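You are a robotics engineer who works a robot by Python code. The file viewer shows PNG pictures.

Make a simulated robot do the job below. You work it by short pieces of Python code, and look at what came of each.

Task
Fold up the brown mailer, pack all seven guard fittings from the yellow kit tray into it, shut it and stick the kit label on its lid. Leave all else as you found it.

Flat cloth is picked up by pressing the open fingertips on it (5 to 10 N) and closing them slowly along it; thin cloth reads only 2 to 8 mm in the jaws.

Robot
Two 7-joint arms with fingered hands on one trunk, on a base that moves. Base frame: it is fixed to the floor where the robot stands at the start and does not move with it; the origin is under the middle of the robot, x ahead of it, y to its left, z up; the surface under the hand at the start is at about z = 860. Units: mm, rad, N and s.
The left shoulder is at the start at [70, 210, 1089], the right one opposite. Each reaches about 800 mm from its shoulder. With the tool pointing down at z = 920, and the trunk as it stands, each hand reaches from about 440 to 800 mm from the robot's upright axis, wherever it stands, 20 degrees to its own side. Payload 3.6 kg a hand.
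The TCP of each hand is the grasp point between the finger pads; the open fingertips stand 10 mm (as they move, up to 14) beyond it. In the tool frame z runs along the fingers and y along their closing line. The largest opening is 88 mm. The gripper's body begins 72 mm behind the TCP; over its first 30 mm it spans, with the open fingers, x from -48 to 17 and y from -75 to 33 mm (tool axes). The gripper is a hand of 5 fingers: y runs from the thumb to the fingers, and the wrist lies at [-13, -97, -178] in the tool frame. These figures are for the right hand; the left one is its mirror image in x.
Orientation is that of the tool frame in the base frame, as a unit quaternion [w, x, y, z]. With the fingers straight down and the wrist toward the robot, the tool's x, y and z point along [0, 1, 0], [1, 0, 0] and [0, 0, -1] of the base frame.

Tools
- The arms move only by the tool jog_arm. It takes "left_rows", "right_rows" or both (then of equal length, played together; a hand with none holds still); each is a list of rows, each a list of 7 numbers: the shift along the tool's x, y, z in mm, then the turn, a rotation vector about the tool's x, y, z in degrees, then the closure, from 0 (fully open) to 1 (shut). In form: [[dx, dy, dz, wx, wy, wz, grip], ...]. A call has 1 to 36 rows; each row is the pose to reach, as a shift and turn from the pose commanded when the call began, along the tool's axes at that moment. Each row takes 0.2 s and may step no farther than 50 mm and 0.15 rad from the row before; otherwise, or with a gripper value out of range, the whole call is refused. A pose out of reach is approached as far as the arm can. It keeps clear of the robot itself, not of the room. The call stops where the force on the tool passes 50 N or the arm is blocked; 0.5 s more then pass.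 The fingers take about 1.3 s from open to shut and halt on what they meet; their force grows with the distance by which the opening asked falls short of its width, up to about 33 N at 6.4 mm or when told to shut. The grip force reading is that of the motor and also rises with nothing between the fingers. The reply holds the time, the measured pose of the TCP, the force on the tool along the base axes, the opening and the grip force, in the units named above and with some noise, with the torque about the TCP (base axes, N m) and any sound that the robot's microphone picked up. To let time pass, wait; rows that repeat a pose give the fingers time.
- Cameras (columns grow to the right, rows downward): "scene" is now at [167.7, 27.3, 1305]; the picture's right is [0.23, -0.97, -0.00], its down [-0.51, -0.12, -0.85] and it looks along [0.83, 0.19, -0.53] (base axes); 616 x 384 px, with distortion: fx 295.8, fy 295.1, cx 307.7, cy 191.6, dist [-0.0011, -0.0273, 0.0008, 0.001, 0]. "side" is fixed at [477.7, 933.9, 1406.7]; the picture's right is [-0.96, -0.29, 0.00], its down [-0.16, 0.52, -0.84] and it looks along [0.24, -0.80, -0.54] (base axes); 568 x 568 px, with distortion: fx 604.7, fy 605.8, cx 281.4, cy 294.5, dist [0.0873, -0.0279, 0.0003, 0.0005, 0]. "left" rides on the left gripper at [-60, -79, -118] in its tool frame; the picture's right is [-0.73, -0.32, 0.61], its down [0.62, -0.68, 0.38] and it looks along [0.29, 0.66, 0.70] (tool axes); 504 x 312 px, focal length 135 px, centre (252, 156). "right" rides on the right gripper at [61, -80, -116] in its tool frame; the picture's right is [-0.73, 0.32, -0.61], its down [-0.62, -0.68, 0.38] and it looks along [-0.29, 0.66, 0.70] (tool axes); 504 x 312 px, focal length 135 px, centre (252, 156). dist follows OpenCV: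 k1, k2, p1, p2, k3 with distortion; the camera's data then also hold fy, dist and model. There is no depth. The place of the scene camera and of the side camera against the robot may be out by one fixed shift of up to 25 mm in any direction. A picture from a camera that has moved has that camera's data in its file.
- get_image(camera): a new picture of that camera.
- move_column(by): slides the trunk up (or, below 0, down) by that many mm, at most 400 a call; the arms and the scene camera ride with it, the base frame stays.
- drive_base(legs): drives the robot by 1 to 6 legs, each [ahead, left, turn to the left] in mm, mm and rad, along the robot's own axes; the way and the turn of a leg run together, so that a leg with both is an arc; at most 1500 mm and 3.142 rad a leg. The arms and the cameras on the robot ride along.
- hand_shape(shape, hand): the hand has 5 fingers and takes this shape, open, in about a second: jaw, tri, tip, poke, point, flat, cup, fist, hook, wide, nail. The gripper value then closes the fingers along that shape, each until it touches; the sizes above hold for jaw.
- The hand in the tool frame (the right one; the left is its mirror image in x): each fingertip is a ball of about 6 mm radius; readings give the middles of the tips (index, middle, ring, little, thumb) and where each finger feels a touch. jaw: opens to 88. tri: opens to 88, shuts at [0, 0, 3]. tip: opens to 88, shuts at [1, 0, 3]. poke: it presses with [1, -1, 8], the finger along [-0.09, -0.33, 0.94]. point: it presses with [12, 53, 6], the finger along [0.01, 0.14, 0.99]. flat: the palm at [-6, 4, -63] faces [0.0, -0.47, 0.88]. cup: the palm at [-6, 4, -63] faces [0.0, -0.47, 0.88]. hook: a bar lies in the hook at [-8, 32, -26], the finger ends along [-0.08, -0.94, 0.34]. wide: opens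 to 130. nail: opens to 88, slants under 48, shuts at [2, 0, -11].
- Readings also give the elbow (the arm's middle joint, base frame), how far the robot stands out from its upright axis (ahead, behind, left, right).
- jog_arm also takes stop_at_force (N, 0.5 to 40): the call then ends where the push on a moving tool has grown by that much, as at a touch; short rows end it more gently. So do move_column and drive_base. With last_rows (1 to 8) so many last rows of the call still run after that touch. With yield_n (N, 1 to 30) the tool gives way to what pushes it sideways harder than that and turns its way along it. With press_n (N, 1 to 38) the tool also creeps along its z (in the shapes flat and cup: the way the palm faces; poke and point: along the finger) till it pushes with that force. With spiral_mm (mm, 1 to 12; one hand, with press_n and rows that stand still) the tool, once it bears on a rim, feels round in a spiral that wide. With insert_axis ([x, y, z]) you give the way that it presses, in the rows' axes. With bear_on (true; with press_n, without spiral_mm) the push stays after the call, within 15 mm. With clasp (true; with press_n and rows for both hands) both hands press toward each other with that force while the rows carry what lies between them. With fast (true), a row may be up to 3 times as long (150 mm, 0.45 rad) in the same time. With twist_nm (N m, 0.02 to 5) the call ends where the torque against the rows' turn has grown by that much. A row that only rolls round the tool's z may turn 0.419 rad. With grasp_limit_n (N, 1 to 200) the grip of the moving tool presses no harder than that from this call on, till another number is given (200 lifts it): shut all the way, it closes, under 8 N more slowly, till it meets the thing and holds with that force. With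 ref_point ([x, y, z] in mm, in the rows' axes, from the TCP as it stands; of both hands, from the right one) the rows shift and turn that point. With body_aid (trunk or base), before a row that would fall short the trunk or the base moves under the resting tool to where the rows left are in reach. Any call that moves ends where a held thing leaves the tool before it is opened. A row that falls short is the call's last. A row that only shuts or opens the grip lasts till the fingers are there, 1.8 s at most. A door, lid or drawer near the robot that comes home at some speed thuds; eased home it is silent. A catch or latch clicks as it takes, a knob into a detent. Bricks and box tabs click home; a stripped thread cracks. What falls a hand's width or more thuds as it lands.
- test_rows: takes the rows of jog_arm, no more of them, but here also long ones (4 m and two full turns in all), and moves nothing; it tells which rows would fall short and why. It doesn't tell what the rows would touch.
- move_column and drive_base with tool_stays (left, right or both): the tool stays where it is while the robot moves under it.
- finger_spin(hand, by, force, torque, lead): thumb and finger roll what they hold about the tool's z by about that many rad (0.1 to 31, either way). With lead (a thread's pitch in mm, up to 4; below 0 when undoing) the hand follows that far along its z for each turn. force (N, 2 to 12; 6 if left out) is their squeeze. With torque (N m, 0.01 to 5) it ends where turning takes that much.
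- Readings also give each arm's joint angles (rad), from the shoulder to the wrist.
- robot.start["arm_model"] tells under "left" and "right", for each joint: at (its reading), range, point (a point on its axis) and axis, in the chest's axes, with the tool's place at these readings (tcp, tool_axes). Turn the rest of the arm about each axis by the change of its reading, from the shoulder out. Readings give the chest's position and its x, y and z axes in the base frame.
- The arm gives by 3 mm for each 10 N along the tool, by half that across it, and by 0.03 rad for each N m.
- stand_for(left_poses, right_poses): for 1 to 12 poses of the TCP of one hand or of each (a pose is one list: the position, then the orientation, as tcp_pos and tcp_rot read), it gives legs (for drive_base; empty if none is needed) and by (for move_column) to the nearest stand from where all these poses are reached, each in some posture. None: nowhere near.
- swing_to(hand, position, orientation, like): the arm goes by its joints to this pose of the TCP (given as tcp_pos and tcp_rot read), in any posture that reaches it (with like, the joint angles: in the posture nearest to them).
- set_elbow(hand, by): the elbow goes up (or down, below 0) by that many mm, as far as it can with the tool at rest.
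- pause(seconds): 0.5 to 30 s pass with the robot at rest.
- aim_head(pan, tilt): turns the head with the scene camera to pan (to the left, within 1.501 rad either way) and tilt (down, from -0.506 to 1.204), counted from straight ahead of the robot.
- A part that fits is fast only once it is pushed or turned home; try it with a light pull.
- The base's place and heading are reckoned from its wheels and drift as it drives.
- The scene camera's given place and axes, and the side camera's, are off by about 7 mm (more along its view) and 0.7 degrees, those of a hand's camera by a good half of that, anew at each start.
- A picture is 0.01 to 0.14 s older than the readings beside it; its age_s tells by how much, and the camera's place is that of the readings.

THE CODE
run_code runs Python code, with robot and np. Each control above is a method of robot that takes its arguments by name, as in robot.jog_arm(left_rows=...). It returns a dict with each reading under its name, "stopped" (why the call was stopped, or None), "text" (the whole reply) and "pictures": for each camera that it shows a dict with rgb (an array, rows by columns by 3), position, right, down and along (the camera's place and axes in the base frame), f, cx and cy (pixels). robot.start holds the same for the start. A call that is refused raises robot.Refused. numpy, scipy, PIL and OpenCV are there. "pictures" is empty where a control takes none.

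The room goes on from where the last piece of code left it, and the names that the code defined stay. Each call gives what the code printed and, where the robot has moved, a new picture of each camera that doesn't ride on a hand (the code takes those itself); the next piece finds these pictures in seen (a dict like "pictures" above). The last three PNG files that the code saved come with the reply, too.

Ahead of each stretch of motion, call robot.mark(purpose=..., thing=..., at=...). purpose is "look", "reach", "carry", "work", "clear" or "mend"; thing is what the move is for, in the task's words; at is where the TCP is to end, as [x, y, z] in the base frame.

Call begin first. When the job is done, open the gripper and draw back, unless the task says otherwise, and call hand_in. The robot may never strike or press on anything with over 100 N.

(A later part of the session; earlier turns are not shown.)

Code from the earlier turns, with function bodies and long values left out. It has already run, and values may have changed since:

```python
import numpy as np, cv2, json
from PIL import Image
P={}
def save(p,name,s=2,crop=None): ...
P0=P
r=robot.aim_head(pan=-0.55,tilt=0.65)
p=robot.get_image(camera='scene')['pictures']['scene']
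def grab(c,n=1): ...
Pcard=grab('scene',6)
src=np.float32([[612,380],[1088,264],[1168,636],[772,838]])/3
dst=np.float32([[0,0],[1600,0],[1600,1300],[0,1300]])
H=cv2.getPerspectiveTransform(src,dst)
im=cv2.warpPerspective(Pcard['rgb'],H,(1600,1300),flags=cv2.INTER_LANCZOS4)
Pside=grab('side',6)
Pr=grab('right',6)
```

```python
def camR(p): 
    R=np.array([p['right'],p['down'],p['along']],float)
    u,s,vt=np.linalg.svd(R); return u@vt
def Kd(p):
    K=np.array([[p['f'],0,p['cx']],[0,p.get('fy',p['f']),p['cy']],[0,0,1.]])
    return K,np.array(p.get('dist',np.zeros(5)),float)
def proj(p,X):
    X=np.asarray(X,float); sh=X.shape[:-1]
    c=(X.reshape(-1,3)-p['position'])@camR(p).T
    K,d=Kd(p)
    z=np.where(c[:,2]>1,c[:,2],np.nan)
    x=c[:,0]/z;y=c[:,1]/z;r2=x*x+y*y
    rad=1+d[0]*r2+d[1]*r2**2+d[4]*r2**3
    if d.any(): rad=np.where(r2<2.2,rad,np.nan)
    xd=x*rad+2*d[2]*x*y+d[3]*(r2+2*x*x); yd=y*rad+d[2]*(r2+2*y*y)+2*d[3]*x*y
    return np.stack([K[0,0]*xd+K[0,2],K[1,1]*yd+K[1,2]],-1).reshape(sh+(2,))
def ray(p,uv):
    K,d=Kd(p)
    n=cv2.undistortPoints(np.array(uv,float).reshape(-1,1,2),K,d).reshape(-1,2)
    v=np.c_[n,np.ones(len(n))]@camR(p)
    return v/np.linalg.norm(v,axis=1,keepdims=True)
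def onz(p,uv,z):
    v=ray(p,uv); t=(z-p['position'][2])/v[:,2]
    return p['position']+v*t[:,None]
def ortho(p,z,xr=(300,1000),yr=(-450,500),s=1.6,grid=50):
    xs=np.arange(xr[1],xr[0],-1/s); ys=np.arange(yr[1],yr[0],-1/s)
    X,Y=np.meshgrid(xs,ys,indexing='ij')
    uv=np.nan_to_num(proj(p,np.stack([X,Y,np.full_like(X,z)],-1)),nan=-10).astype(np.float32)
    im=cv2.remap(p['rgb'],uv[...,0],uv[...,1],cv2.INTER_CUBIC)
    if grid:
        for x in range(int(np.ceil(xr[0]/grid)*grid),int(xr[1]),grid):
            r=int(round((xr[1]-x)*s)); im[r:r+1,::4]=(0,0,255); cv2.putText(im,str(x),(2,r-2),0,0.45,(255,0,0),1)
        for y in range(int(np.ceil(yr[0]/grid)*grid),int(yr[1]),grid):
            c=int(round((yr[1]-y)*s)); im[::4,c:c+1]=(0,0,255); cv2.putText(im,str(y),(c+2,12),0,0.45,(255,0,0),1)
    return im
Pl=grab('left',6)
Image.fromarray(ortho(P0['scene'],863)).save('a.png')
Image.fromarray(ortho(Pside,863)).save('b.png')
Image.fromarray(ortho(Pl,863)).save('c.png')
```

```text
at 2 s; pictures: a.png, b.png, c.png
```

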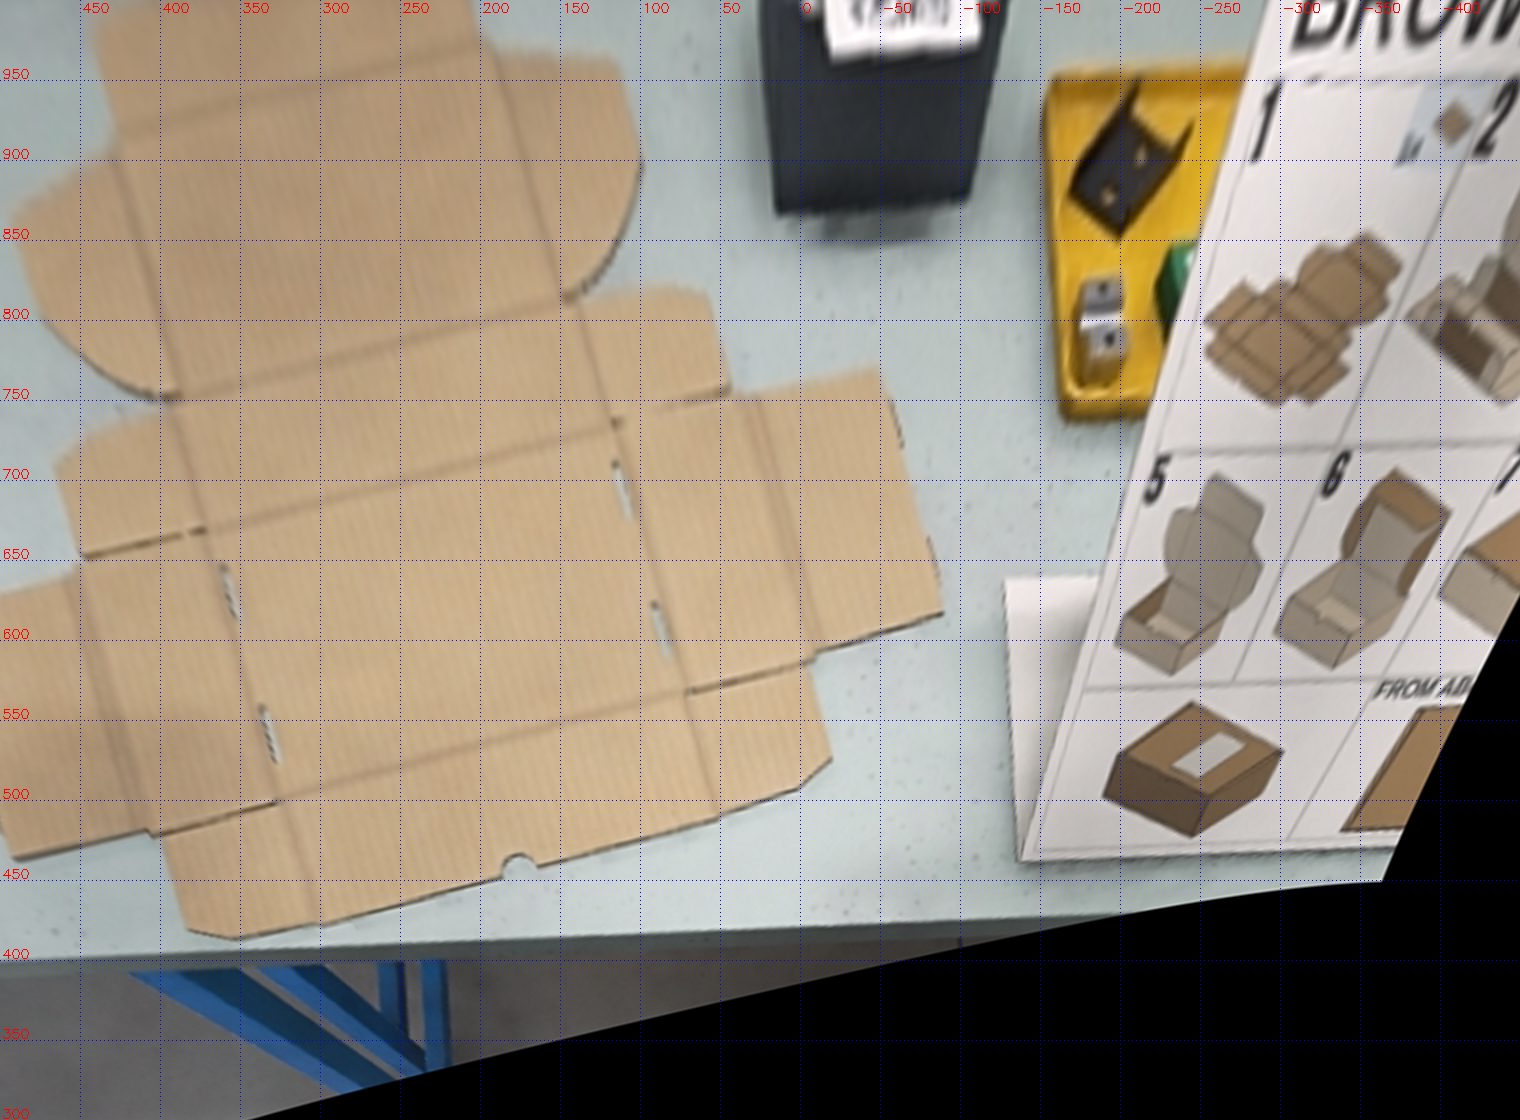

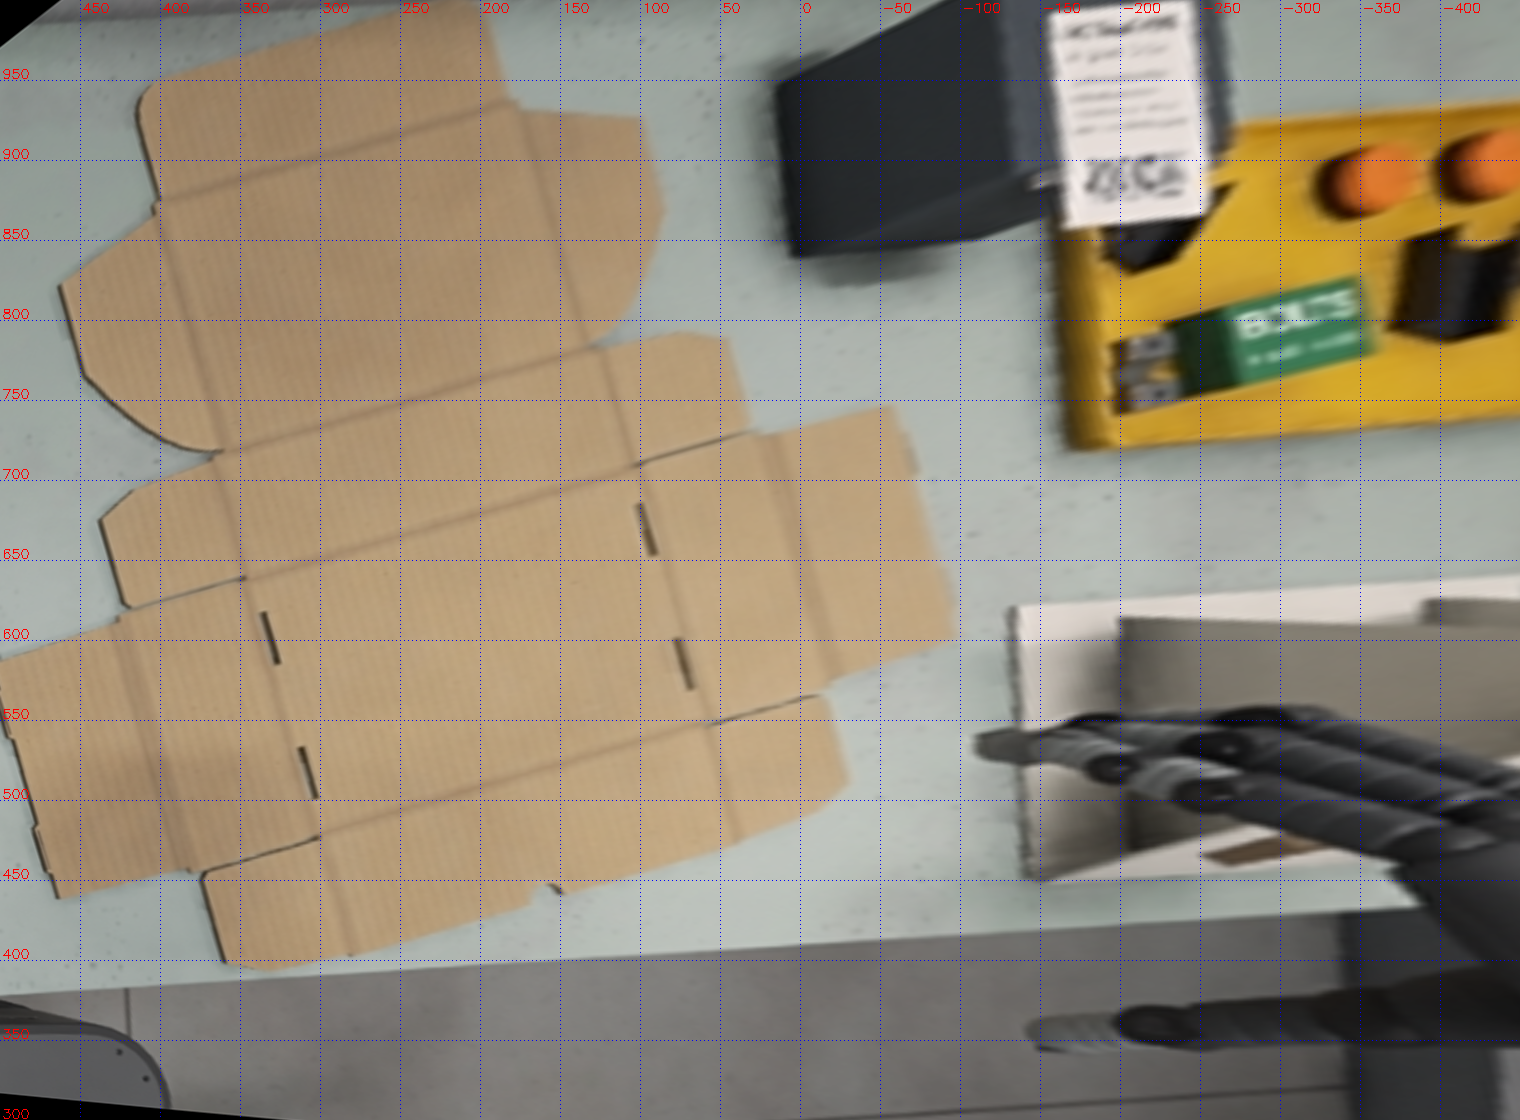

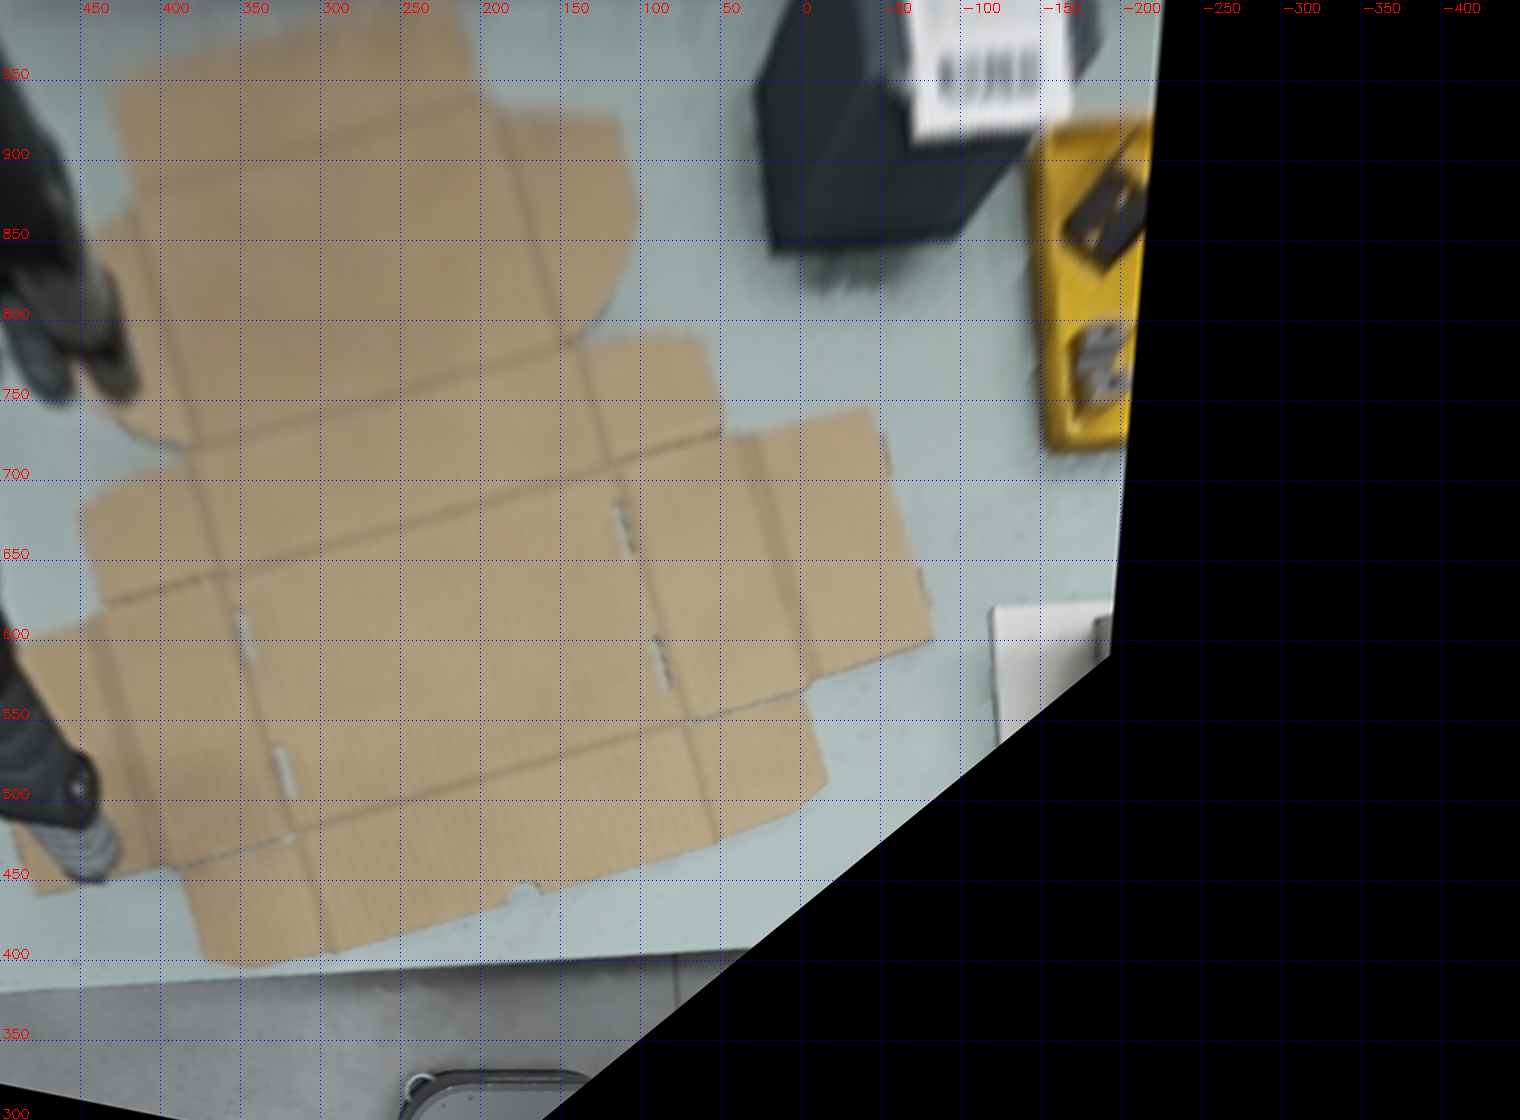

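```python
cams={'s0':P0['scene'],'s1':Pcard,'side':Pside,'L':Pl,'R':Pr}
XR=(330,1050);YR=(-180,540);S=2
O={k:ortho(p,863,XR,YR,S,grid=0) for k,p in cams.items()}
def g(im,s=2.0):
    a=cv2.GaussianBlur(im.astype(np.float32),(0,0),s)
    return a[...,0]-a[...,2]*0.6   # brown against grey-green
Image.fromarray(ortho(Pside,863,XR,YR,S)).save('a.png')
Image.fromarray(ortho(Pr,863,XR,YR,S)).save('b.png')
Image.fromarray(ortho(Pcard,863,XR,YR,S)).save('c.png')
```

```text
at 2 s; pictures: a.png, b.png, c.png
```

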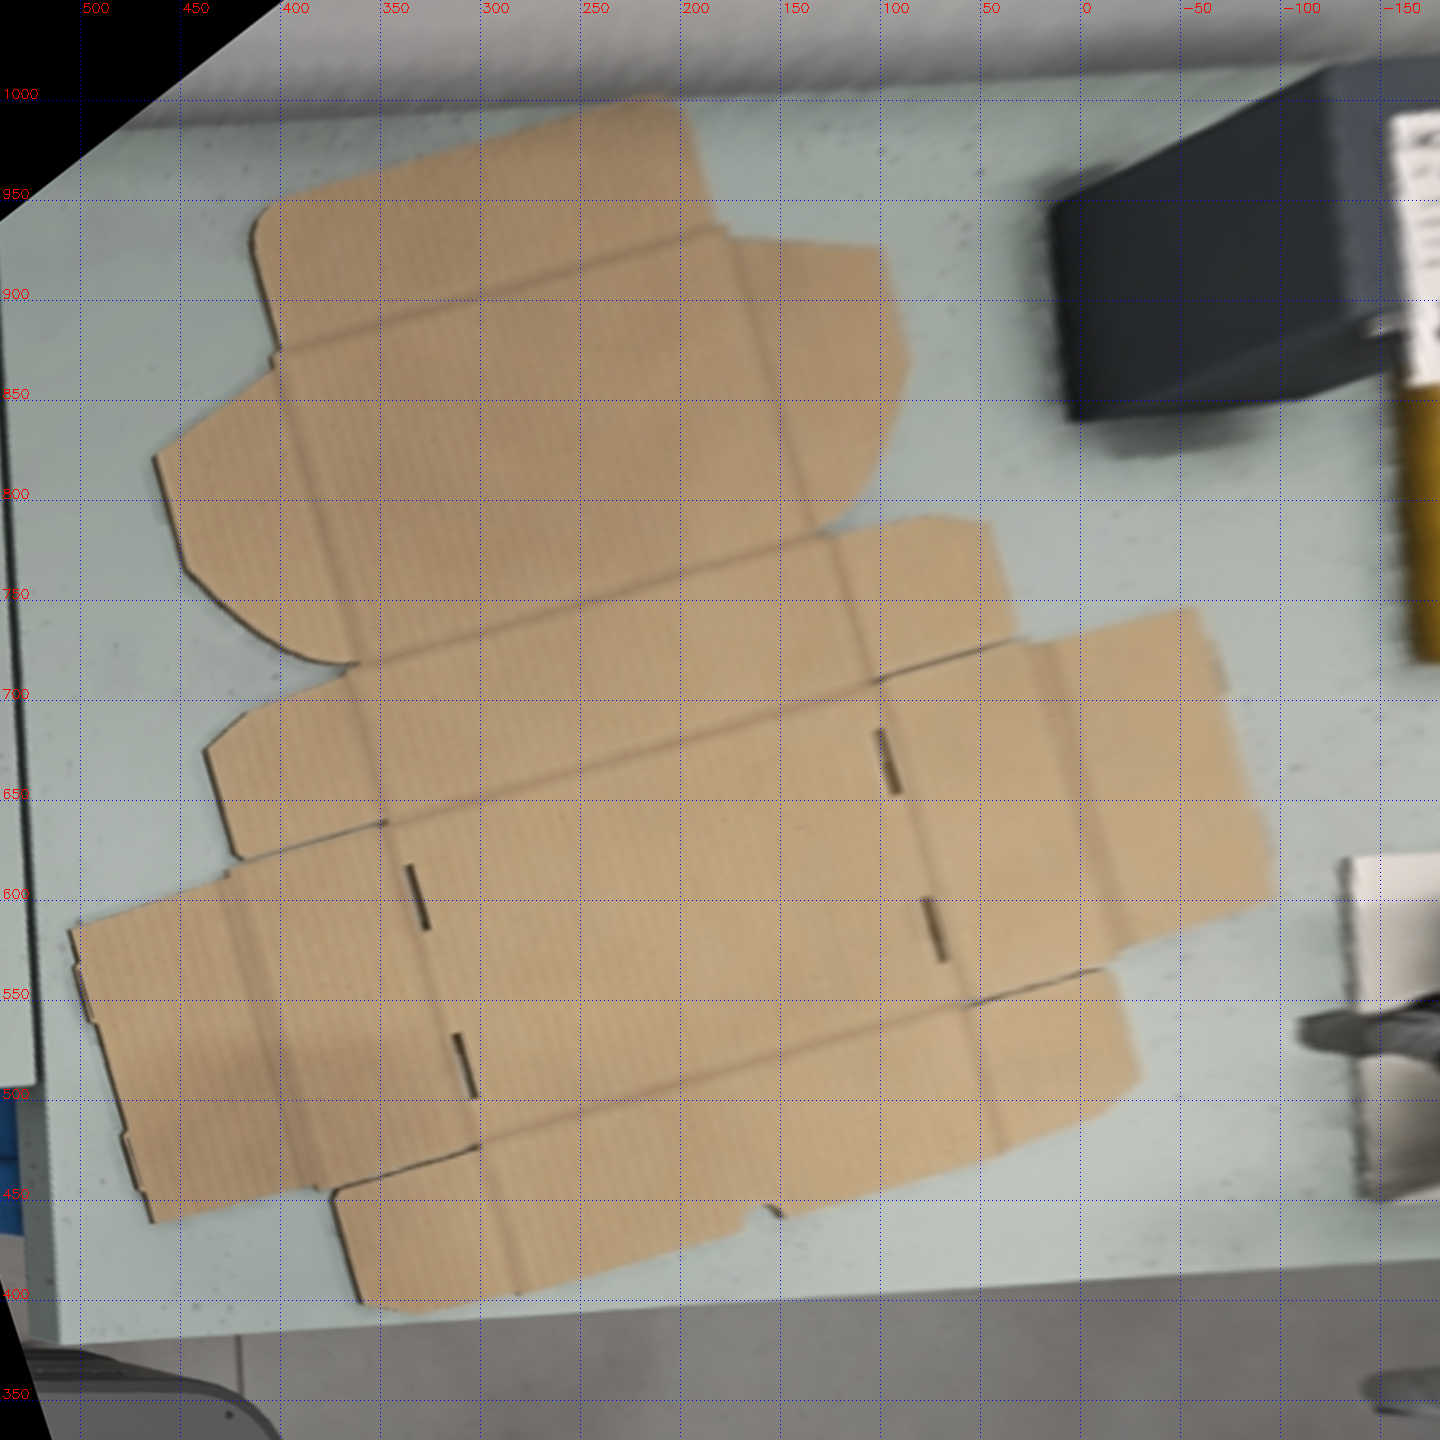

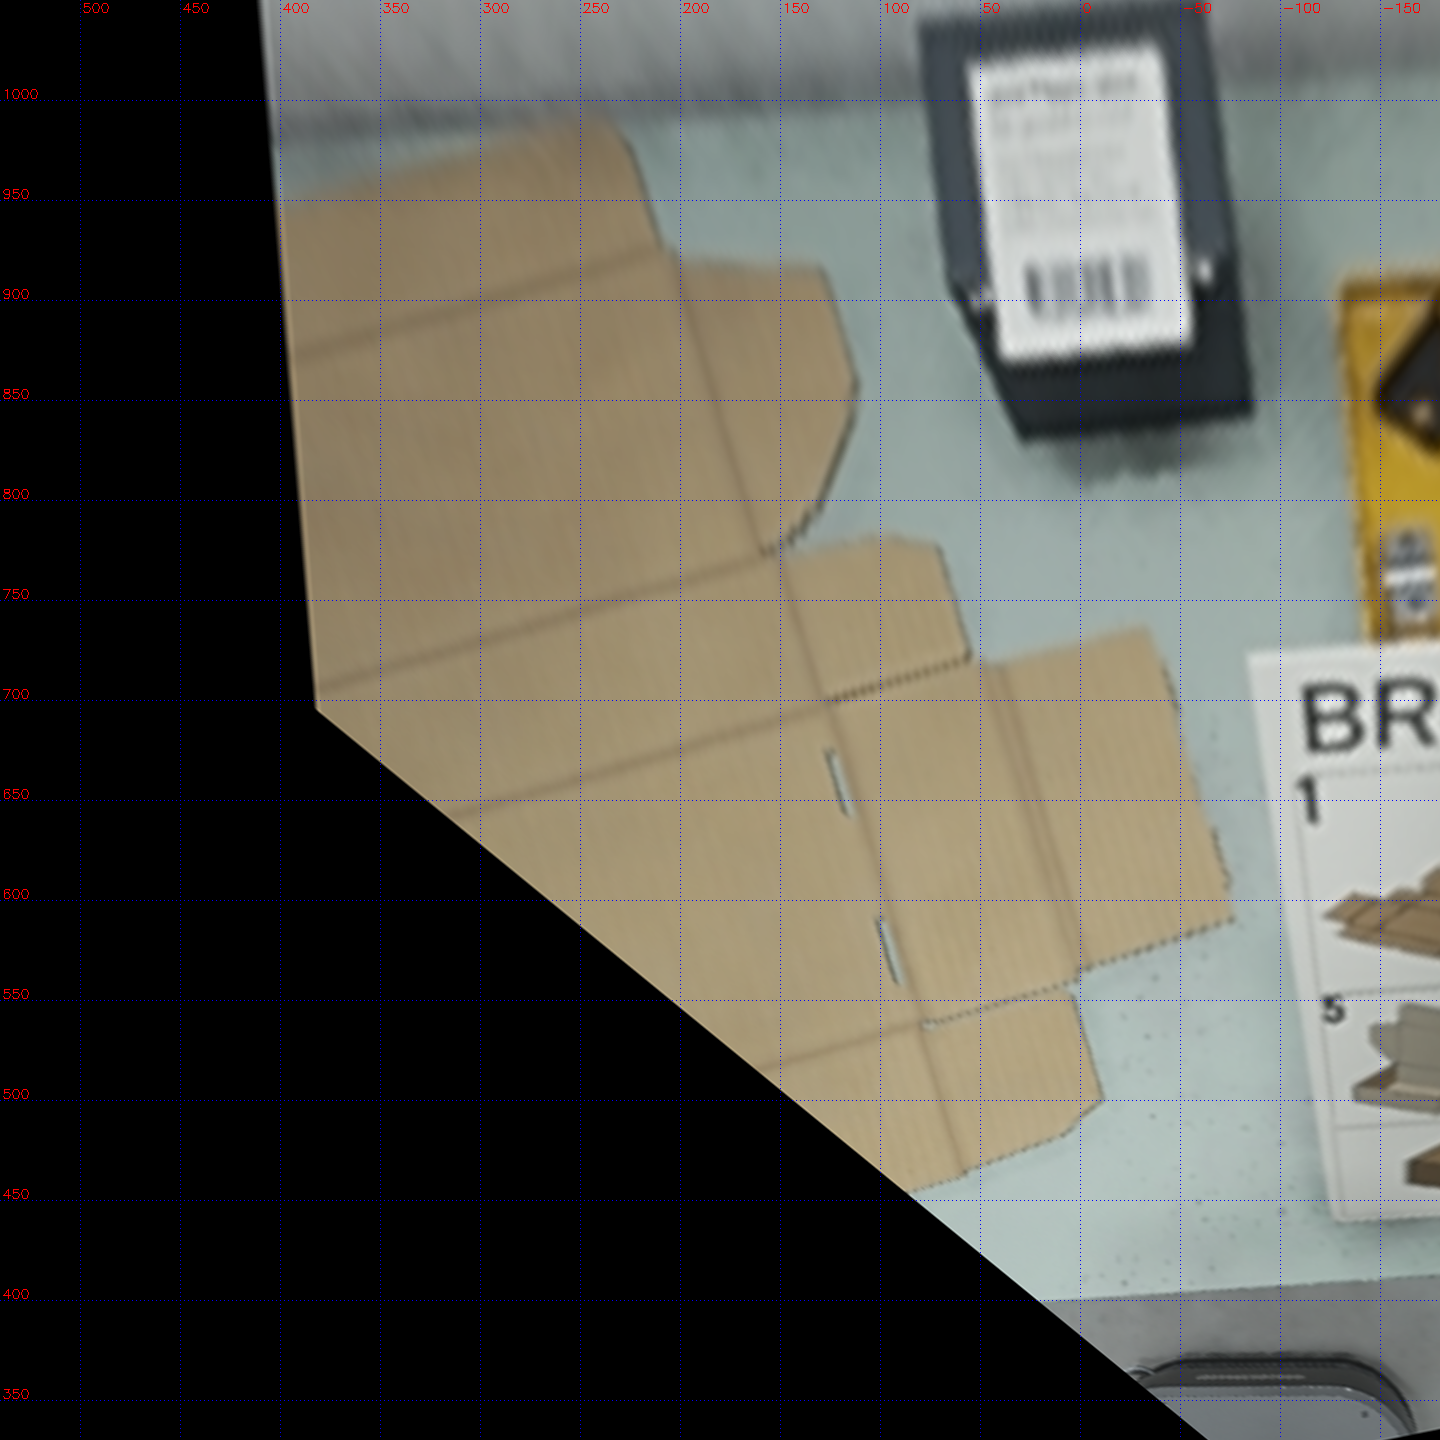

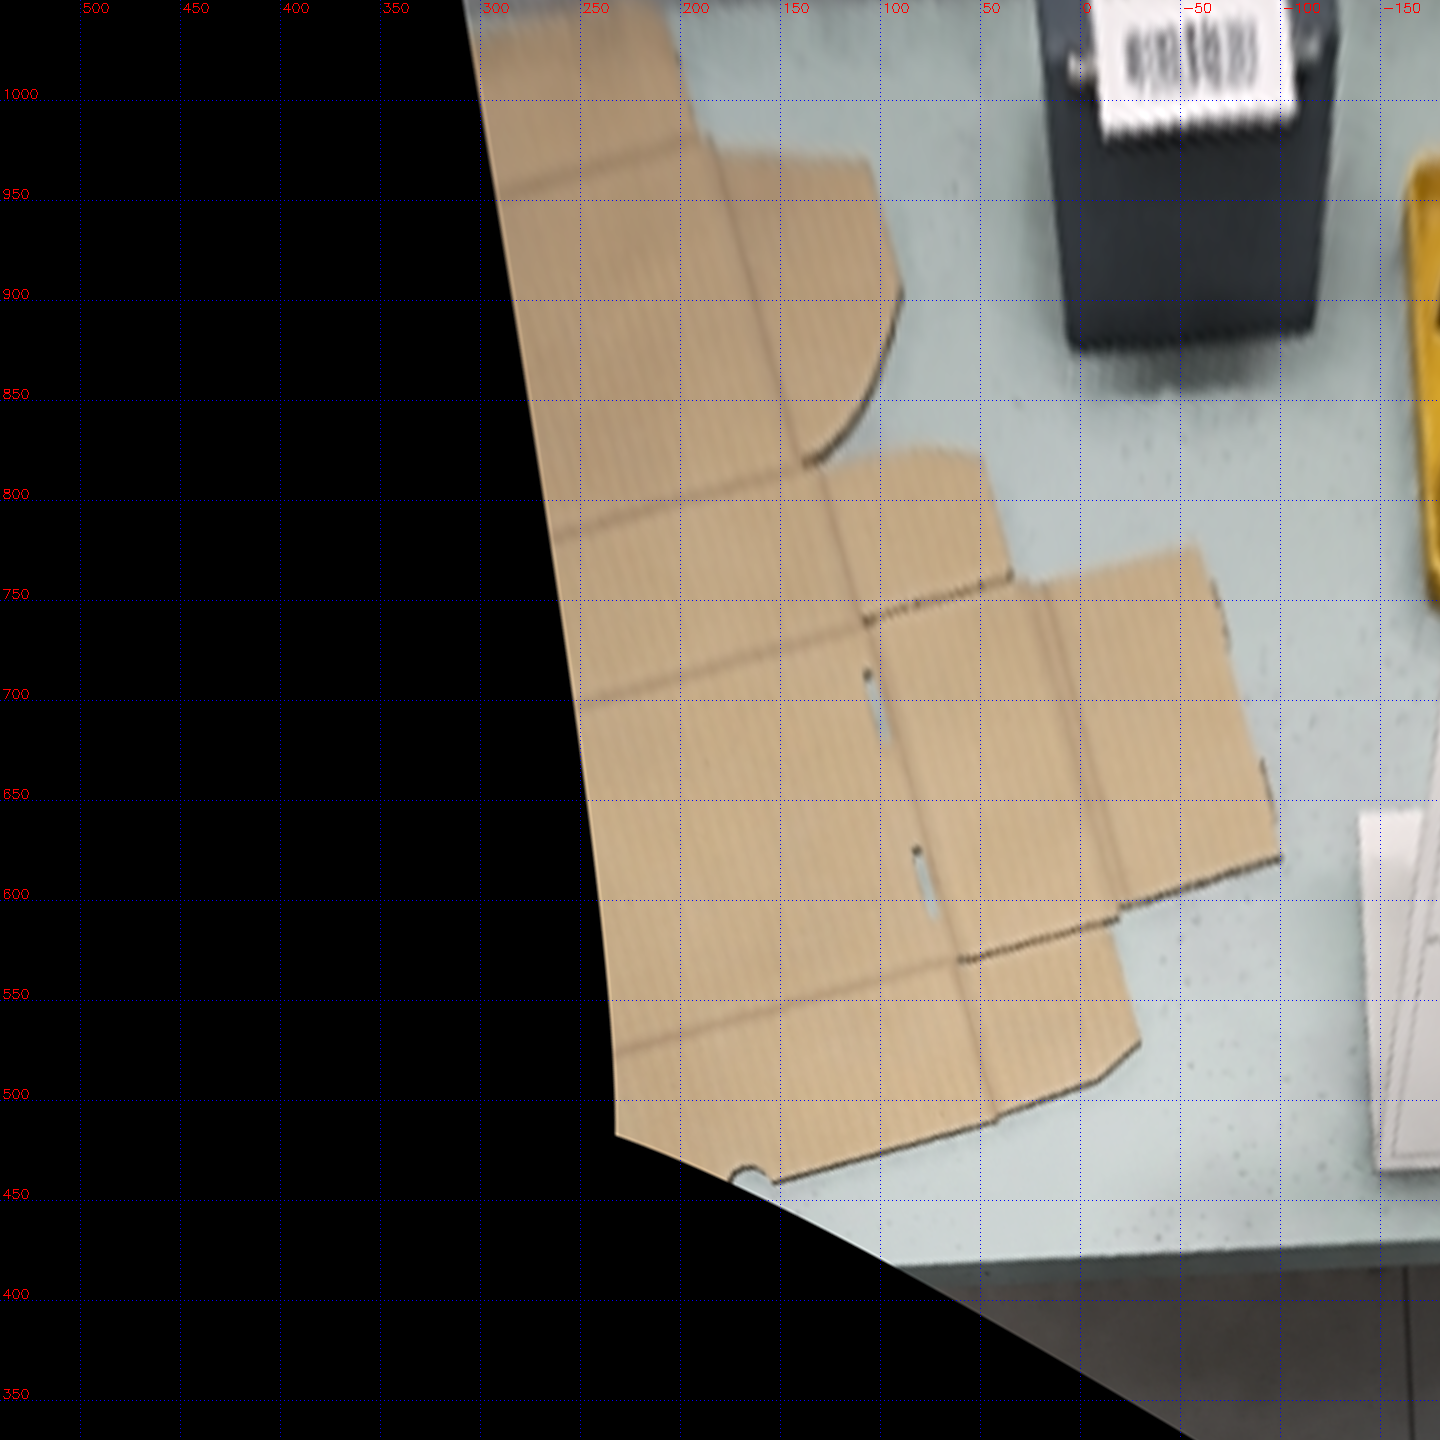

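```python
from scipy.spatial.transform import Rotation as Rot, Slerp
from scipy.optimize import least_squares
np.set_printoptions(precision=2,suppress=True,linewidth=160)
obs={
'FL':dict(side=(480,1146),s0=(282,801),L=(297,838)),
'BL':dict(side=(388,824),s0=(208,530),L=(226,573)),
'BR':dict(side=(875,681),R=(830,701),s1=(865,621),s0=(614,423),L=(614,462)),
'FR':dict(side=(966,1005),R=(922,1023),s1=(958,960),s0=(688,691),L=(686,721)),
'lidR':dict(side=(830,533),R=(777,551),s1=(818,464),s0=(578,296),L=(578,341)),
'riF':dict(side=(1274,902),R=(1235,919),s1=(1281,857),s0=(944,613),L=(934,642)),
'riB':dict(side=(1196,606),R=(1146,626),s1=(1196,545),s0=(880,367),L=(869,406)),
'reF':dict(side=(1142,1080),R=(1103,1099),s1=(1140,1041),s0=(832,759),L=(828,784)),
'rdN':dict(side=(912,362),R=(858,380),s1=(902,290),s0=(643,163),L=(639,205)),
'rdF':dict(side=(886,246),R=(822,266),s1=(868,160),s0=(620,60),L=(619,117)),
'sRB':dict(side=(887,762),R=(838,782),s1=(877,706),s0=(623,490),L=(624,525)),
'sRF':dict(side=(935,930),R=(888,950),s1=(925,885),s0=(662,631),L=(662,661)),
'sLB':dict(side=(418,898),s0=(229,592),L=(245,635)),
'sLF':dict(side=(466,1066),s0=(270,734),L=(285,770)),
'liF':dict(side=(154,1222),s0=(14,857),L=(37,895)),
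'leF':dict(side=(363,1302),s0=(187,929),L=(204,959)),
'fwL':dict(side=(519,1295),s0=(317,923),L=(334,953)),
'leB':dict(side=(207,749),s0=(54,459),L=(78,514)),
'tuR':dict(side=(718,228),R=(660,246),s1=(697,134),s0=(482,40),L=(482,95)),
}
def o2w(k,px):
    if k in('s0','L'): return np.array([1000-px[1]/1.6,500-px[0]/1.6,863])
    return np.array([1050-px[1]/2,540-px[0]/2,863])
UV={n:{k:proj(cams[k],o2w(k,px)) for k,px in d.items()} for n,d in obs.items()}
def q2R(q): return Rot.from_quat([q[1],q[2],q[3],q[0]]).as_matrix()
def R2q(R):
    q=Rot.from_matrix(R).as_quat(); return [q[3],q[0],q[1],q[2]]
st=robot.start
def tips(r,h): return np.array(r[h+'_tcp_pos'])+np.array(r[h+'_fingertips'])@q2R(r[h+'_tcp_rot']).T
up=lambda p,s:(np.array(p)+0.5)/s-0.5
known=[('side',tips(st,'left')[4],up((1537,727),3)),('side',tips(st,'right')[4],up((1409,208),3)),
       ('s0',tips(st,'left')[4],up((374,578),3)),('s0',tips(st,'right')[4],up((1812,535),3)),('s1',tips(st,'right')[4],up((829,288),3))]
def corr(p,d,sh=np.zeros(3)):
    # d: 3 shift (cam axes) + 3 rot (cam axes); sh: shift in base axes
    R=camR(p); q=dict(p); q['position']=np.array(p['position'])+np.array(d[:3])@R+sh
    R2=Rot.from_rotvec(d[3:6]).as_matrix()@R
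    q['right'],q['down'],q['along']=R2; return q
names=list(obs)
def unpack(x):
    C={'s0':corr(cams['s0'],x[0:6],x[24:27]),'s1':corr(cams['s1'],x[0:6],x[24:27]),'side':corr(cams['side'],x[6:12],x[27:30]),'L':corr(cams['L'],x[12:18]),'R':corr(cams['R'],x[18:24])}
    return C,x[30],x[31:].reshape(-1,2)
def res(x):
    C,z,pts=unpack(x); e=[]
    for i,n in enumerate(names):
        for k,uv in UV[n].items(): e+=list((proj(C[k],np.r_[pts[i],z])-uv)/0.5)
    for k,X,uv in known: e+=list((proj(C[k],X)-uv)/1.2)
    sg=np.r_[[4,4,7,.008,.008,.008]*2,[2.5,2.5,4,.005,.005,.005]*2,[12]*6]
    e+=list(x[:30]/sg); e.append((z-863)/5)
    return np.array(e)
x0=np.r_[np.zeros(30),863,np.concatenate([o2w('L',obs[n]['L'])[:2] for n in names])]
sol=least_squares(res,x0,x_scale=np.r_[[1,1,1,.002,.002,.002]*4,np.ones(len(x0)-24)])
xs=sol.x; print(sol.cost,xs[:24].reshape(4,6)*[1,1,1,57,57,57],xs[24:31])
C,zb,pts=unpack(xs); pts=dict(zip(names,pts))
cen=np.mean([pts[k] for k in['FL','BL','BR','FR']],0)
vv=(pts['FL']+pts['BL']+pts['liF']+pts['sLB']+pts['sLF'])-(pts['FR']+pts['BR']+pts['riF']+pts['sRB']+pts['sRF']); yaw=np.arctan2(-vv[0],vv[1])
print(cen,np.degrees(yaw))
Rz=lambda a:Rot.from_euler('z',a).as_matrix()
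for n in names: print(n,(pts[n]-cen)@Rz(yaw)[:2,:2])
for k,X,uv in known: print(k,proj(C[k],X)-uv)
```

```text
34.3835295293705 [[-1.32  3.15 -7.93  0.77  0.27  0.8 ]
 [-0.47  1.05 -0.74 -0.09 -0.33  0.26]
 [ 1.64  1.61  0.61  0.16 -0.48  0.01]
 [ 2.33  0.76  7.6   0.37 -0.42 -0.07]] [  2.62   1.48 -11.38   2.11   7.87  -6.73 861.59]
[589.37 213.35] 15.962512139281056
FL [-83.95 126.67]
BL [ 82.89 126.1 ]
BR [  83.81 -126.47]
FR [ -82.75 -126.3 ]
lidR [ 160.73 -124.29]
riF [ -76.89 -289.4 ]
riB [  75.26 -289.3 ]
reF [-143.9  -201.09]
rdN [ 230.33 -185.04]
rdF [ 289.02 -186.18]
sRB [  43.6 -120.7]
sRF [ -43.4  -120.75]
sLB [ 43.56 123.11]
sLF [-43.29 122.66]
liF [-74.85 291.9 ]
leF [-142.14  203.24]
fwL [-160.35  126.35]
leB [143.61 202.79]
tuR [ 321.13 -110.2 ]
side [-0.11  1.16]
side [0.24 0.59]
s0 [0.96 0.36]
s0 [ 0.6  -0.18]
s1 [-0.21 -0.61]
at 2 s; pictures: none, as the robot has not moved
```

```python
AM={h:{k:np.array(v) for k,v in st['arm_model'][h].items()} for h in('left','right')}
def rodr(a,t):
    a=a/np.linalg.norm(a);K=np.array([[0,-a[2],a[1]],[a[2],0,-a[0]],[-a[1],a[0],0]]);return np.eye(3)+np.sin(t)*K+(1-np.cos(t))*K@K
def fk(h,q,full=False):
    m=AM[h];R=np.eye(3);t=np.zeros(3);P=[];A=[]
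    for i in range(7):
        P.append(R@m['point'][i]+t);A.append(R@m['axis'][i])
        Ri=rodr(m['axis'][i],q[i]-m['at'][i]); t=t+R@(m['point'][i]-Ri@m['point'][i]); R=R@Ri
    p=R@m['tcp']+t;Rt=R@m['tool_axes'].T
    return (p,Rt,np.array(P),np.array(A)) if full else (p,Rt)
def ik(h,p,R,q0,it=60,center=0.3):
    m=AM[h];q=np.array(q0,float);lo,hi=m['range'].T;mid=(lo+hi)/2;hw=(hi-lo)/2
    for i in range(it):
        pp,Rr,P,A=fk(h,q,True)
        e=np.r_[(p-pp)/300,Rot.from_matrix(R@Rr.T).as_rotvec()]
        J=np.vstack([np.cross(A,pp-P).T/300,A.T])
        Jp=J.T@np.linalg.inv(J@J.T+1e-3*np.eye(6))
        u=(q-mid)/hw
        dq=Jp@e-(center if i<it-8 else 0)*(np.eye(7)-np.linalg.pinv(J)@J)@(u**5/hw)
        n=np.abs(dq).max(); dq*=min(1,0.3/(n+1e-9))
        q=np.clip(q+dq,lo+0.01,hi-0.01)
    pp,Rr,P,A=fk(h,q,True)
    err=np.linalg.norm(p-pp)+300*np.linalg.norm(Rot.from_matrix(R@Rr.T).as_rotvec())
    return q,err,np.minimum(q-lo,hi-q).min(),P
def Rtool(yawdeg=0,pitch=0,roll=0):
    # tool z down, tool y along +u turned by yaw; pitch>0: z leans toward tool y (wrist lower, behind); roll about tool y
    R0=np.array([[0,1,0],[1,0,0],[0,0,-1.]]).T
    return Rz(np.radians(yawdeg))@R0@Rot.from_euler('y',roll,degrees=True).as_matrix()@Rot.from_euler('x',-pitch,degrees=True).as_matrix()
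print(Rtool(0,30)); print(Rtool(-90,0,30))
tests={'hold':([0,20,8],Rtool(-45)),'front0':([-140,40,5],Rtool(0,10)),'front0b':([-140,40,5],Rtool(-25,10)),'front1':([-30,40,60],Rtool(0,10)),
'side0':([0,270,5],Rtool(-90,10)),'side1':([0,110,170],Rtool(-90,10)),'side2':([0,110,45],Rtool(-90,0)),
'ear0':([125,180,5],Rtool(-90,10)),'ear1':([125,125,60],Rtool(-90,0)),'ear2':([20,125,30],Rtool(-90,0,40)),
'dust':([60,150,180],Rtool(-30,60)),'tuck':([70,30,300],Rtool(0,45)),'lidc':([-70,30,85],Rtool(-20,20))}
qL=np.array(st['left_joint angles'])
for D in(480,530,580):
  for up_ in(50,150,250):
    out=[]
    for n,(p,R) in tests.items():
        pc=np.array([D+p[0]-3,p[1],860+p[2]-1089-up_])
        q,e,m,P=ik('left',pc,R,qL)
        out.append(f"{n}:{'X%d'%e if e>2 else '%.2f'%m}")
    print(D,up_,' '.join(out))
```

```text
[[ 0.    0.87  0.5 ]
 [ 1.    0.    0.  ]
 [ 0.    0.5  -0.87]]
[[ 0.87  0.    0.5 ]
 [ 0.   -1.    0.  ]
 [ 0.5   0.   -0.87]]
480 50 hold:X116 front0:X247 front0b:X226 front1:X137 side0:X54 side1:0.11 side2:X14 ear0:X264 ear1:X171 ear2:0.05 dust:0.15 tuck:X80 lidc:X75
480 150 hold:X271 front0:X340 front0b:X338 front1:X283 side0:X259 side1:X15 side2:X138 ear0:X409 ear1:X291 ear2:X124 dust:X63 tuck:X79 lidc:X238
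480 250 hold:X441 front0:X469 front0b:X491 front1:X444 side0:X452 side1:X168 side2:X328 ear0:X562 ear1:X435 ear2:X347 dust:X254 tuck:X159 lidc:X384
530 50 hold:X157 front0:X201 front0b:X126 front1:X142 side0:X147 side1:0.01 side2:X52 ear0:X353 ear1:X287 ear2:X29 dust:0.07 tuck:X104 lidc:X47
530 150 hold:X301 front0:X346 front0b:X319 front1:X280 side0:X321 side1:X59 side2:X200 ear0:X477 ear1:X383 ear2:X162 dust:X81 tuck:X137 lidc:X218
530 250 hold:X463 front0:X490 front0b:X516 front1:X448 side0:X494 side1:X225 side2:X375 ear0:X613 ear1:X505 ear2:X371 dust:X293 tuck:X225 lidc:X412
580 50 hold:X212 front0:X215 front0b:X111 front1:X165 side0:X235 side1:X33 side2:X146 ear0:X457 ear1:X450 ear2:X64 dust:X2 tuck:X134 lidc:X56
580 150 hold:X344 front0:X369 front0b:X296 front1:X295 side0:X385 side1:X142 side2:X277 ear0:X555 ear1:X481 ear2:X242 dust:X130 tuck:X188 lidc:X217
580 250 hold:X497 front0:X519 front0b:X493 front1:X454 side0:X541 side1:X288 side2:X431 ear0:X674 ear1:X583 ear2:X409 dust:X355 tuck:X301 lidc:X402
at 2 s; pictures: none, as the robot has not moved
```

```python
qN=np.array([0.8,0.8,-0.8,1.6,1.0,-0.5,0.5])
def ikm(h,p,R,seeds=None,n=0):
    best=None
    rs=np.random.RandomState(0);lo,hi=AM[h]['range'].T
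    S_=list(seeds or [])+[lo+(hi-lo)*rs.uniform(.15,.85,7) for i in range(n)]
    for s in S_:
        q,e,m,P=ik(h,p,R,s)
        sc=(max(e-1,0),-m)
        if best is None or sc<best[0]: best=(sc,q,e,m,P)
    return best[1:]
for n,(p,R) in tests.items():
    q,e,m,P=ikm('left',np.array([530+p[0]-3,p[1],860+p[2]-1089-150]),R,n=12)
    print(n,q,round(e,1),round(m,2),P[3])
```

```text
hold [ 1.13  0.53 -1.58  1.6   0.88 -0.76  0.49] 0.0 0.66 [ 320.28  339.36 -119.18]
front0 [-0.28 -0.07 -0.54  2.18 -0.54 -1.21  0.42] 0.0 0.21 [   8.5   174.86 -299.94]
front0b [-0.17  0.19 -0.51  2.22 -0.02 -1.16  0.14] 0.0 0.25 [  41.87  253.99 -303.44]
front1 [ 1.7   0.31 -2.28  1.98 -2.62  1.21 -1.  ] 0.0 0.21 [366.41 281.68  21.34]
side0 [ 1.27  0.82 -1.84  1.01 -0.54  1.09  1.28] 0.0 0.32 [284.62 415.71 -73.43]
side1 [ 1.64  0.77 -1.83  1.51 -0.74  0.9   1.95] 0.0 0.51 [307.02 403.54   8.91]
side2 [ 1.46  0.64 -1.91  1.39 -0.93  0.79  1.95] 0.0 0.63 [327.71 370.42 -37.95]
ear0 [ 1.18  0.18 -0.84  0.11  1.69 -1.4  -1.88] 45.9 0.01 [357.72 244.77 -97.14]
ear1 [ 1.27  0.17 -1.18  0.34  1.81 -1.35 -1.56] 15.1 0.07 [363.92 236.32 -79.56]
ear2 [ 0.79  0.84 -1.19  1.75 -2.08  0.52  2.17] 0.0 0.76 [ 234.72  420.66 -149.83]
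dust [ 0.33  0.76 -0.56  1.86 -0.66 -0.08  1.47] 0.0 0.65 [ 166.19  410.25 -211.88]
tuck [ 0.58 -0.09 -0.51  1.99 -0.45 -1.25  0.44] 0.0 0.16 [ 255.23  169.2  -240.55]
lidc [ 0.07  0.17 -0.54  2.21 -0.06 -1.22  0.27] 0.0 0.2 [ 113.14  246.23 -302.14]
at 2 s; pictures: none, as the robot has not moved
```

```python
def tri(lst):
    A=np.zeros((3,3));b=np.zeros(3);Ms=[]
    for p,uv in lst:
        d=ray(p,uv)[0];M=np.eye(3)-np.outer(d,d);A+=M;b+=M@p['position'];Ms.append((M,p['position']))
    X=np.linalg.solve(A,b);return X,[round(float(np.linalg.norm(M@(X-o))),1) for M,o in Ms]
u3=lambda p:up(p,3)
print('TL',tri([(C['s1'],u3((612,380))),(C['side'],u3((1209,349))),(C['R'],u3((575,407))),(C['s0'],u3((1443,532)))]))
print('TR',tri([(C['s1'],u3((1088,264))),(C['side'],u3((1240,217)))]))
print('BL',tri([(C['s1'],u3((772,838))),(C['side'],u3((1378,722))),(C['R'],u3((371,691))),(C['s0'],u3((1377,1057)))]))
print('BR',tri([(C['s1'],u3((1168,636))),(C['R'],u3((733,826)))]))
tests.update({'ear0':([125,180,5],Rtool(-75,10)),'ear1':([130,125,60],Rtool(-80,0,10)),'ear2':([20,125,30],Rtool(-80,0,40)),'side0':([-30,270,5],Rtool(-75,10)),'front0':([-140,70,5],Rtool(-15,10))})
for D in(460,490,520):
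  for up_ in(80,140,200):
    out=[]
    for n,(p,R) in tests.items():
        pc=np.array([D+p[0]-3,p[1],860+p[2]-1089-up_])
        q,e,m,P=ikm('left',pc,R,[qN,[1.46,0.64,-1.91,1.39,-0.93,0.79,1.95],[0,.2,-.5,2.2,0,-1.1,.2]])
        out.append(f"{n}:{'X%d'%e if e>2 else '%.2f'%m}")
    print(D,up_,' '.join(out))
```

```text
TL (array([ 574.89, -126.18, 1088.68]), [1.6, 0.8, 1.3, 0.8])
TR (array([ 593.86, -445.21, 1089.47]), [0.3, 0.3])
BL (array([ 445.35, -134.95,  864.13]), [0.5, 0.6, 0.8, 0.4])
BR (array([ 464.46, -452.41,  859.4 ]), [2.3, 2.3])
460 80 hold:0.44 front0:X58 front0b:X19 front1:0.13 side0:0.64 side1:0.50 side2:0.58 ear0:0.56 ear1:0.62 ear2:0.30 dust:0.27 tuck:0.06 lidc:X18
460 140 hold:0.47 front0:0.08 front0b:0.11 front1:0.05 side0:0.71 side1:0.56 side2:0.64 ear0:0.58 ear1:0.69 ear2:0.42 dust:0.38 tuck:0.07 lidc:0.08
460 200 hold:0.53 front0:0.27 front0b:0.29 front1:0.17 side0:0.75 side1:0.63 side2:0.69 ear0:0.55 ear1:0.74 ear2:0.57 dust:0.53 tuck:0.22 lidc:0.23
490 80 hold:0.47 front0:X15 front0b:0.03 front1:0.16 side0:0.60 side1:0.46 side2:0.55 ear0:0.48 ear1:0.57 ear2:0.41 dust:0.37 tuck:0.08 lidc:0.06
490 140 hold:0.50 front0:0.14 front0b:0.17 front1:0.09 side0:0.66 side1:0.53 side2:0.60 ear0:0.48 ear1:0.63 ear2:0.52 dust:0.48 tuck:0.10 lidc:0.14
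490 200 hold:0.57 front0:0.32 front0b:0.35 front1:0.16 side0:0.69 side1:0.58 side2:0.65 ear0:0.40 ear1:0.67 ear2:0.67 dust:0.63 tuck:0.23 lidc:0.30
520 80 hold:0.50 front0:0.01 front0b:0.11 front1:0.18 side0:0.56 side1:0.42 side2:0.51 ear0:0.37 ear1:0.51 ear2:0.52 dust:0.49 tuck:0.10 lidc:0.15
520 140 hold:0.53 front0:0.20 front0b:0.21 front1:0.13 side0:0.61 side1:0.48 side2:0.56 ear0:0.29 ear1:0.56 ear2:0.64 dust:0.59 tuck:0.13 lidc:0.15
520 200 hold:0.61 front0:0.38 front0b:0.42 front1:0.16 side0:0.63 side1:0.53 side2:0.60 ear0:X26 ear1:0.58 ear2:0.79 dust:0.74 tuck:0.26 lidc:0.37
at 2 s; pictures: none, as the robot has not moved
```

```python
def brief(r,hs=('left','right')):
    s=f"t={r['time_s']} stopped={r['stopped']}"
    for h in hs:
        s+=f"\n {h}: tcp={r[h+'_tcp_pos']} F={r[h+'_contact_force']} w={r[h+'_width']} g={r[h+'_grasp_force']} q={r[h+'_joint angles']} elb={r[h+'_elbow']}"
    extra=[l for l in r['text'].split('\n') if not any(l.startswith(k) for k in['time_s','left_tcp','right_tcp','left_contact','right_contact','left_torque','right_torque','left_width','right_width','left_grasp','right_grasp','left_shape','right_shape','left_fingertips','right_fingertips','left_joint','right_joint','left_elbow','right_elbow','trunk travel','robot x','stands out','chest ','head pan'])]
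    print(s,*extra,sep='\n ')
robot.mark(purpose="reach",thing="brown mailer",at=[470,510,1295])
r=robot.move_column(by=200); brief(r)
d=cen-490*np.array([np.cos(yaw),np.sin(yaw)]); th=yaw
V=np.array([[np.sin(th),-(1-np.cos(th))],[1-np.cos(th),np.sin(th)]])/th
al=np.linalg.solve(V,d); print(d,al)
r=robot.drive_base(legs=[[float(al[0]),float(al[1]),float(th)]]); brief(r)
r=robot.aim_head(pan=0.0,tilt=0.98); print(r['text'])
last=r
```

```text
t=4.4 stopped=None
 left: tcp=[456.0, 321.0, 1294.9] F=[0.3, 0.4, -0.9] w=87.8 g=0.1 q=[-0.047, 2.056, 0.407, 2.042, 1.766, -1.108, 0.684] elb=[103.9, 477.3, 1441.7]
 right: tcp=[530.4, -205.2, 1351.7] F=[0.8, 0.4, 0.1] w=87.6 g=0.1 q=[2.346, 0.836, -1.817, 1.719, -1.506, 1.408, -2.274] elb=[236.0, -422.0, 1441.7]
[118.26  78.59] [128.44  61.61]
t=6.7 stopped=None
 left: tcp=[464.2, 513.1, 1296.2] F=[0.1, 0.8, 0.2] w=87.8 g=0.1 q=[-0.047, 2.058, 0.407, 2.039, 1.77, -1.108, 0.682] elb=[83.4, 560.9, 1440.3]
 right: tcp=[682.4, 28.0, 1353.8] F=[-0.7, -0.1, 0.2] w=87.6 g=0.1 q=[2.346, 0.834, -1.815, 1.714, -1.504, 1.412, -2.278] elb=[461.7, -258.5, 1443.4]
time_s: 8.1
left_tcp_pos: [463.8, 511.8, 1295.4]
left_tcp_rot: [-0.001, 0.599, 0.801, -0.001]
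left_contact_force: [0.6, -0.4, -0.2]
left_torque: [0.0, 0.0, 0.02]
left_width: 87.8
left_grasp_force: 0.0
left_shape: jaw
left_fingertips: [[-4.5, 49.0, 3.0], [9.2, 50.1, 3.5], [23.4, 50.4, -0.1], [35.5, 47.6, -16.0], [0.8, -49.8, 0.7]]
left_joint angles: [-0.047, 2.056, 0.407, 2.04, 1.77, -1.11, 0.682]
left_elbow: [83.0, 565.9, 1441.7]
right_tcp_pos: [682.6, 28.5, 1353.8]
right_tcp_rot: [-0.001, 0.6, 0.8, -0.001]
right_contact_force: [-0.8, 0.1, -0.2]
right_torque: [0.03, 0.0, -0.06]
right_width: 87.6
right_grasp_force: 0.0
right_shape: jaw
right_fingertips: [[5.1, 48.9, 2.3], [-9.3, 50.0, 2.6], [-23.7, 50.4, 0.4], [-35.7, 48.5, -16.5], [0.0, -49.6, 0.9]]
right_joint angles: [2.347, 0.836, -1.815, 1.714, -1.504, 1.412, -2.278]
right_elbow: [461.7, -258.5, 1443.4]
trunk travel left (down, up): [-824.0, 116.0]
robot x, y, heading: [118.9, 75.3, 0.284]
stands out: [594.0, 267.0, 555.0, 490.0]
chest position: [119.0, 78.3, 1288.0]
chest axes: [[0.9599, 0.2805, -0.0022], [-0.2805, 0.9599, -0.0003], [0.002, 0.0009, 1.0]]
head pan, tilt: [0.002, 0.979]
at 8 s; pictures: scene, side
```

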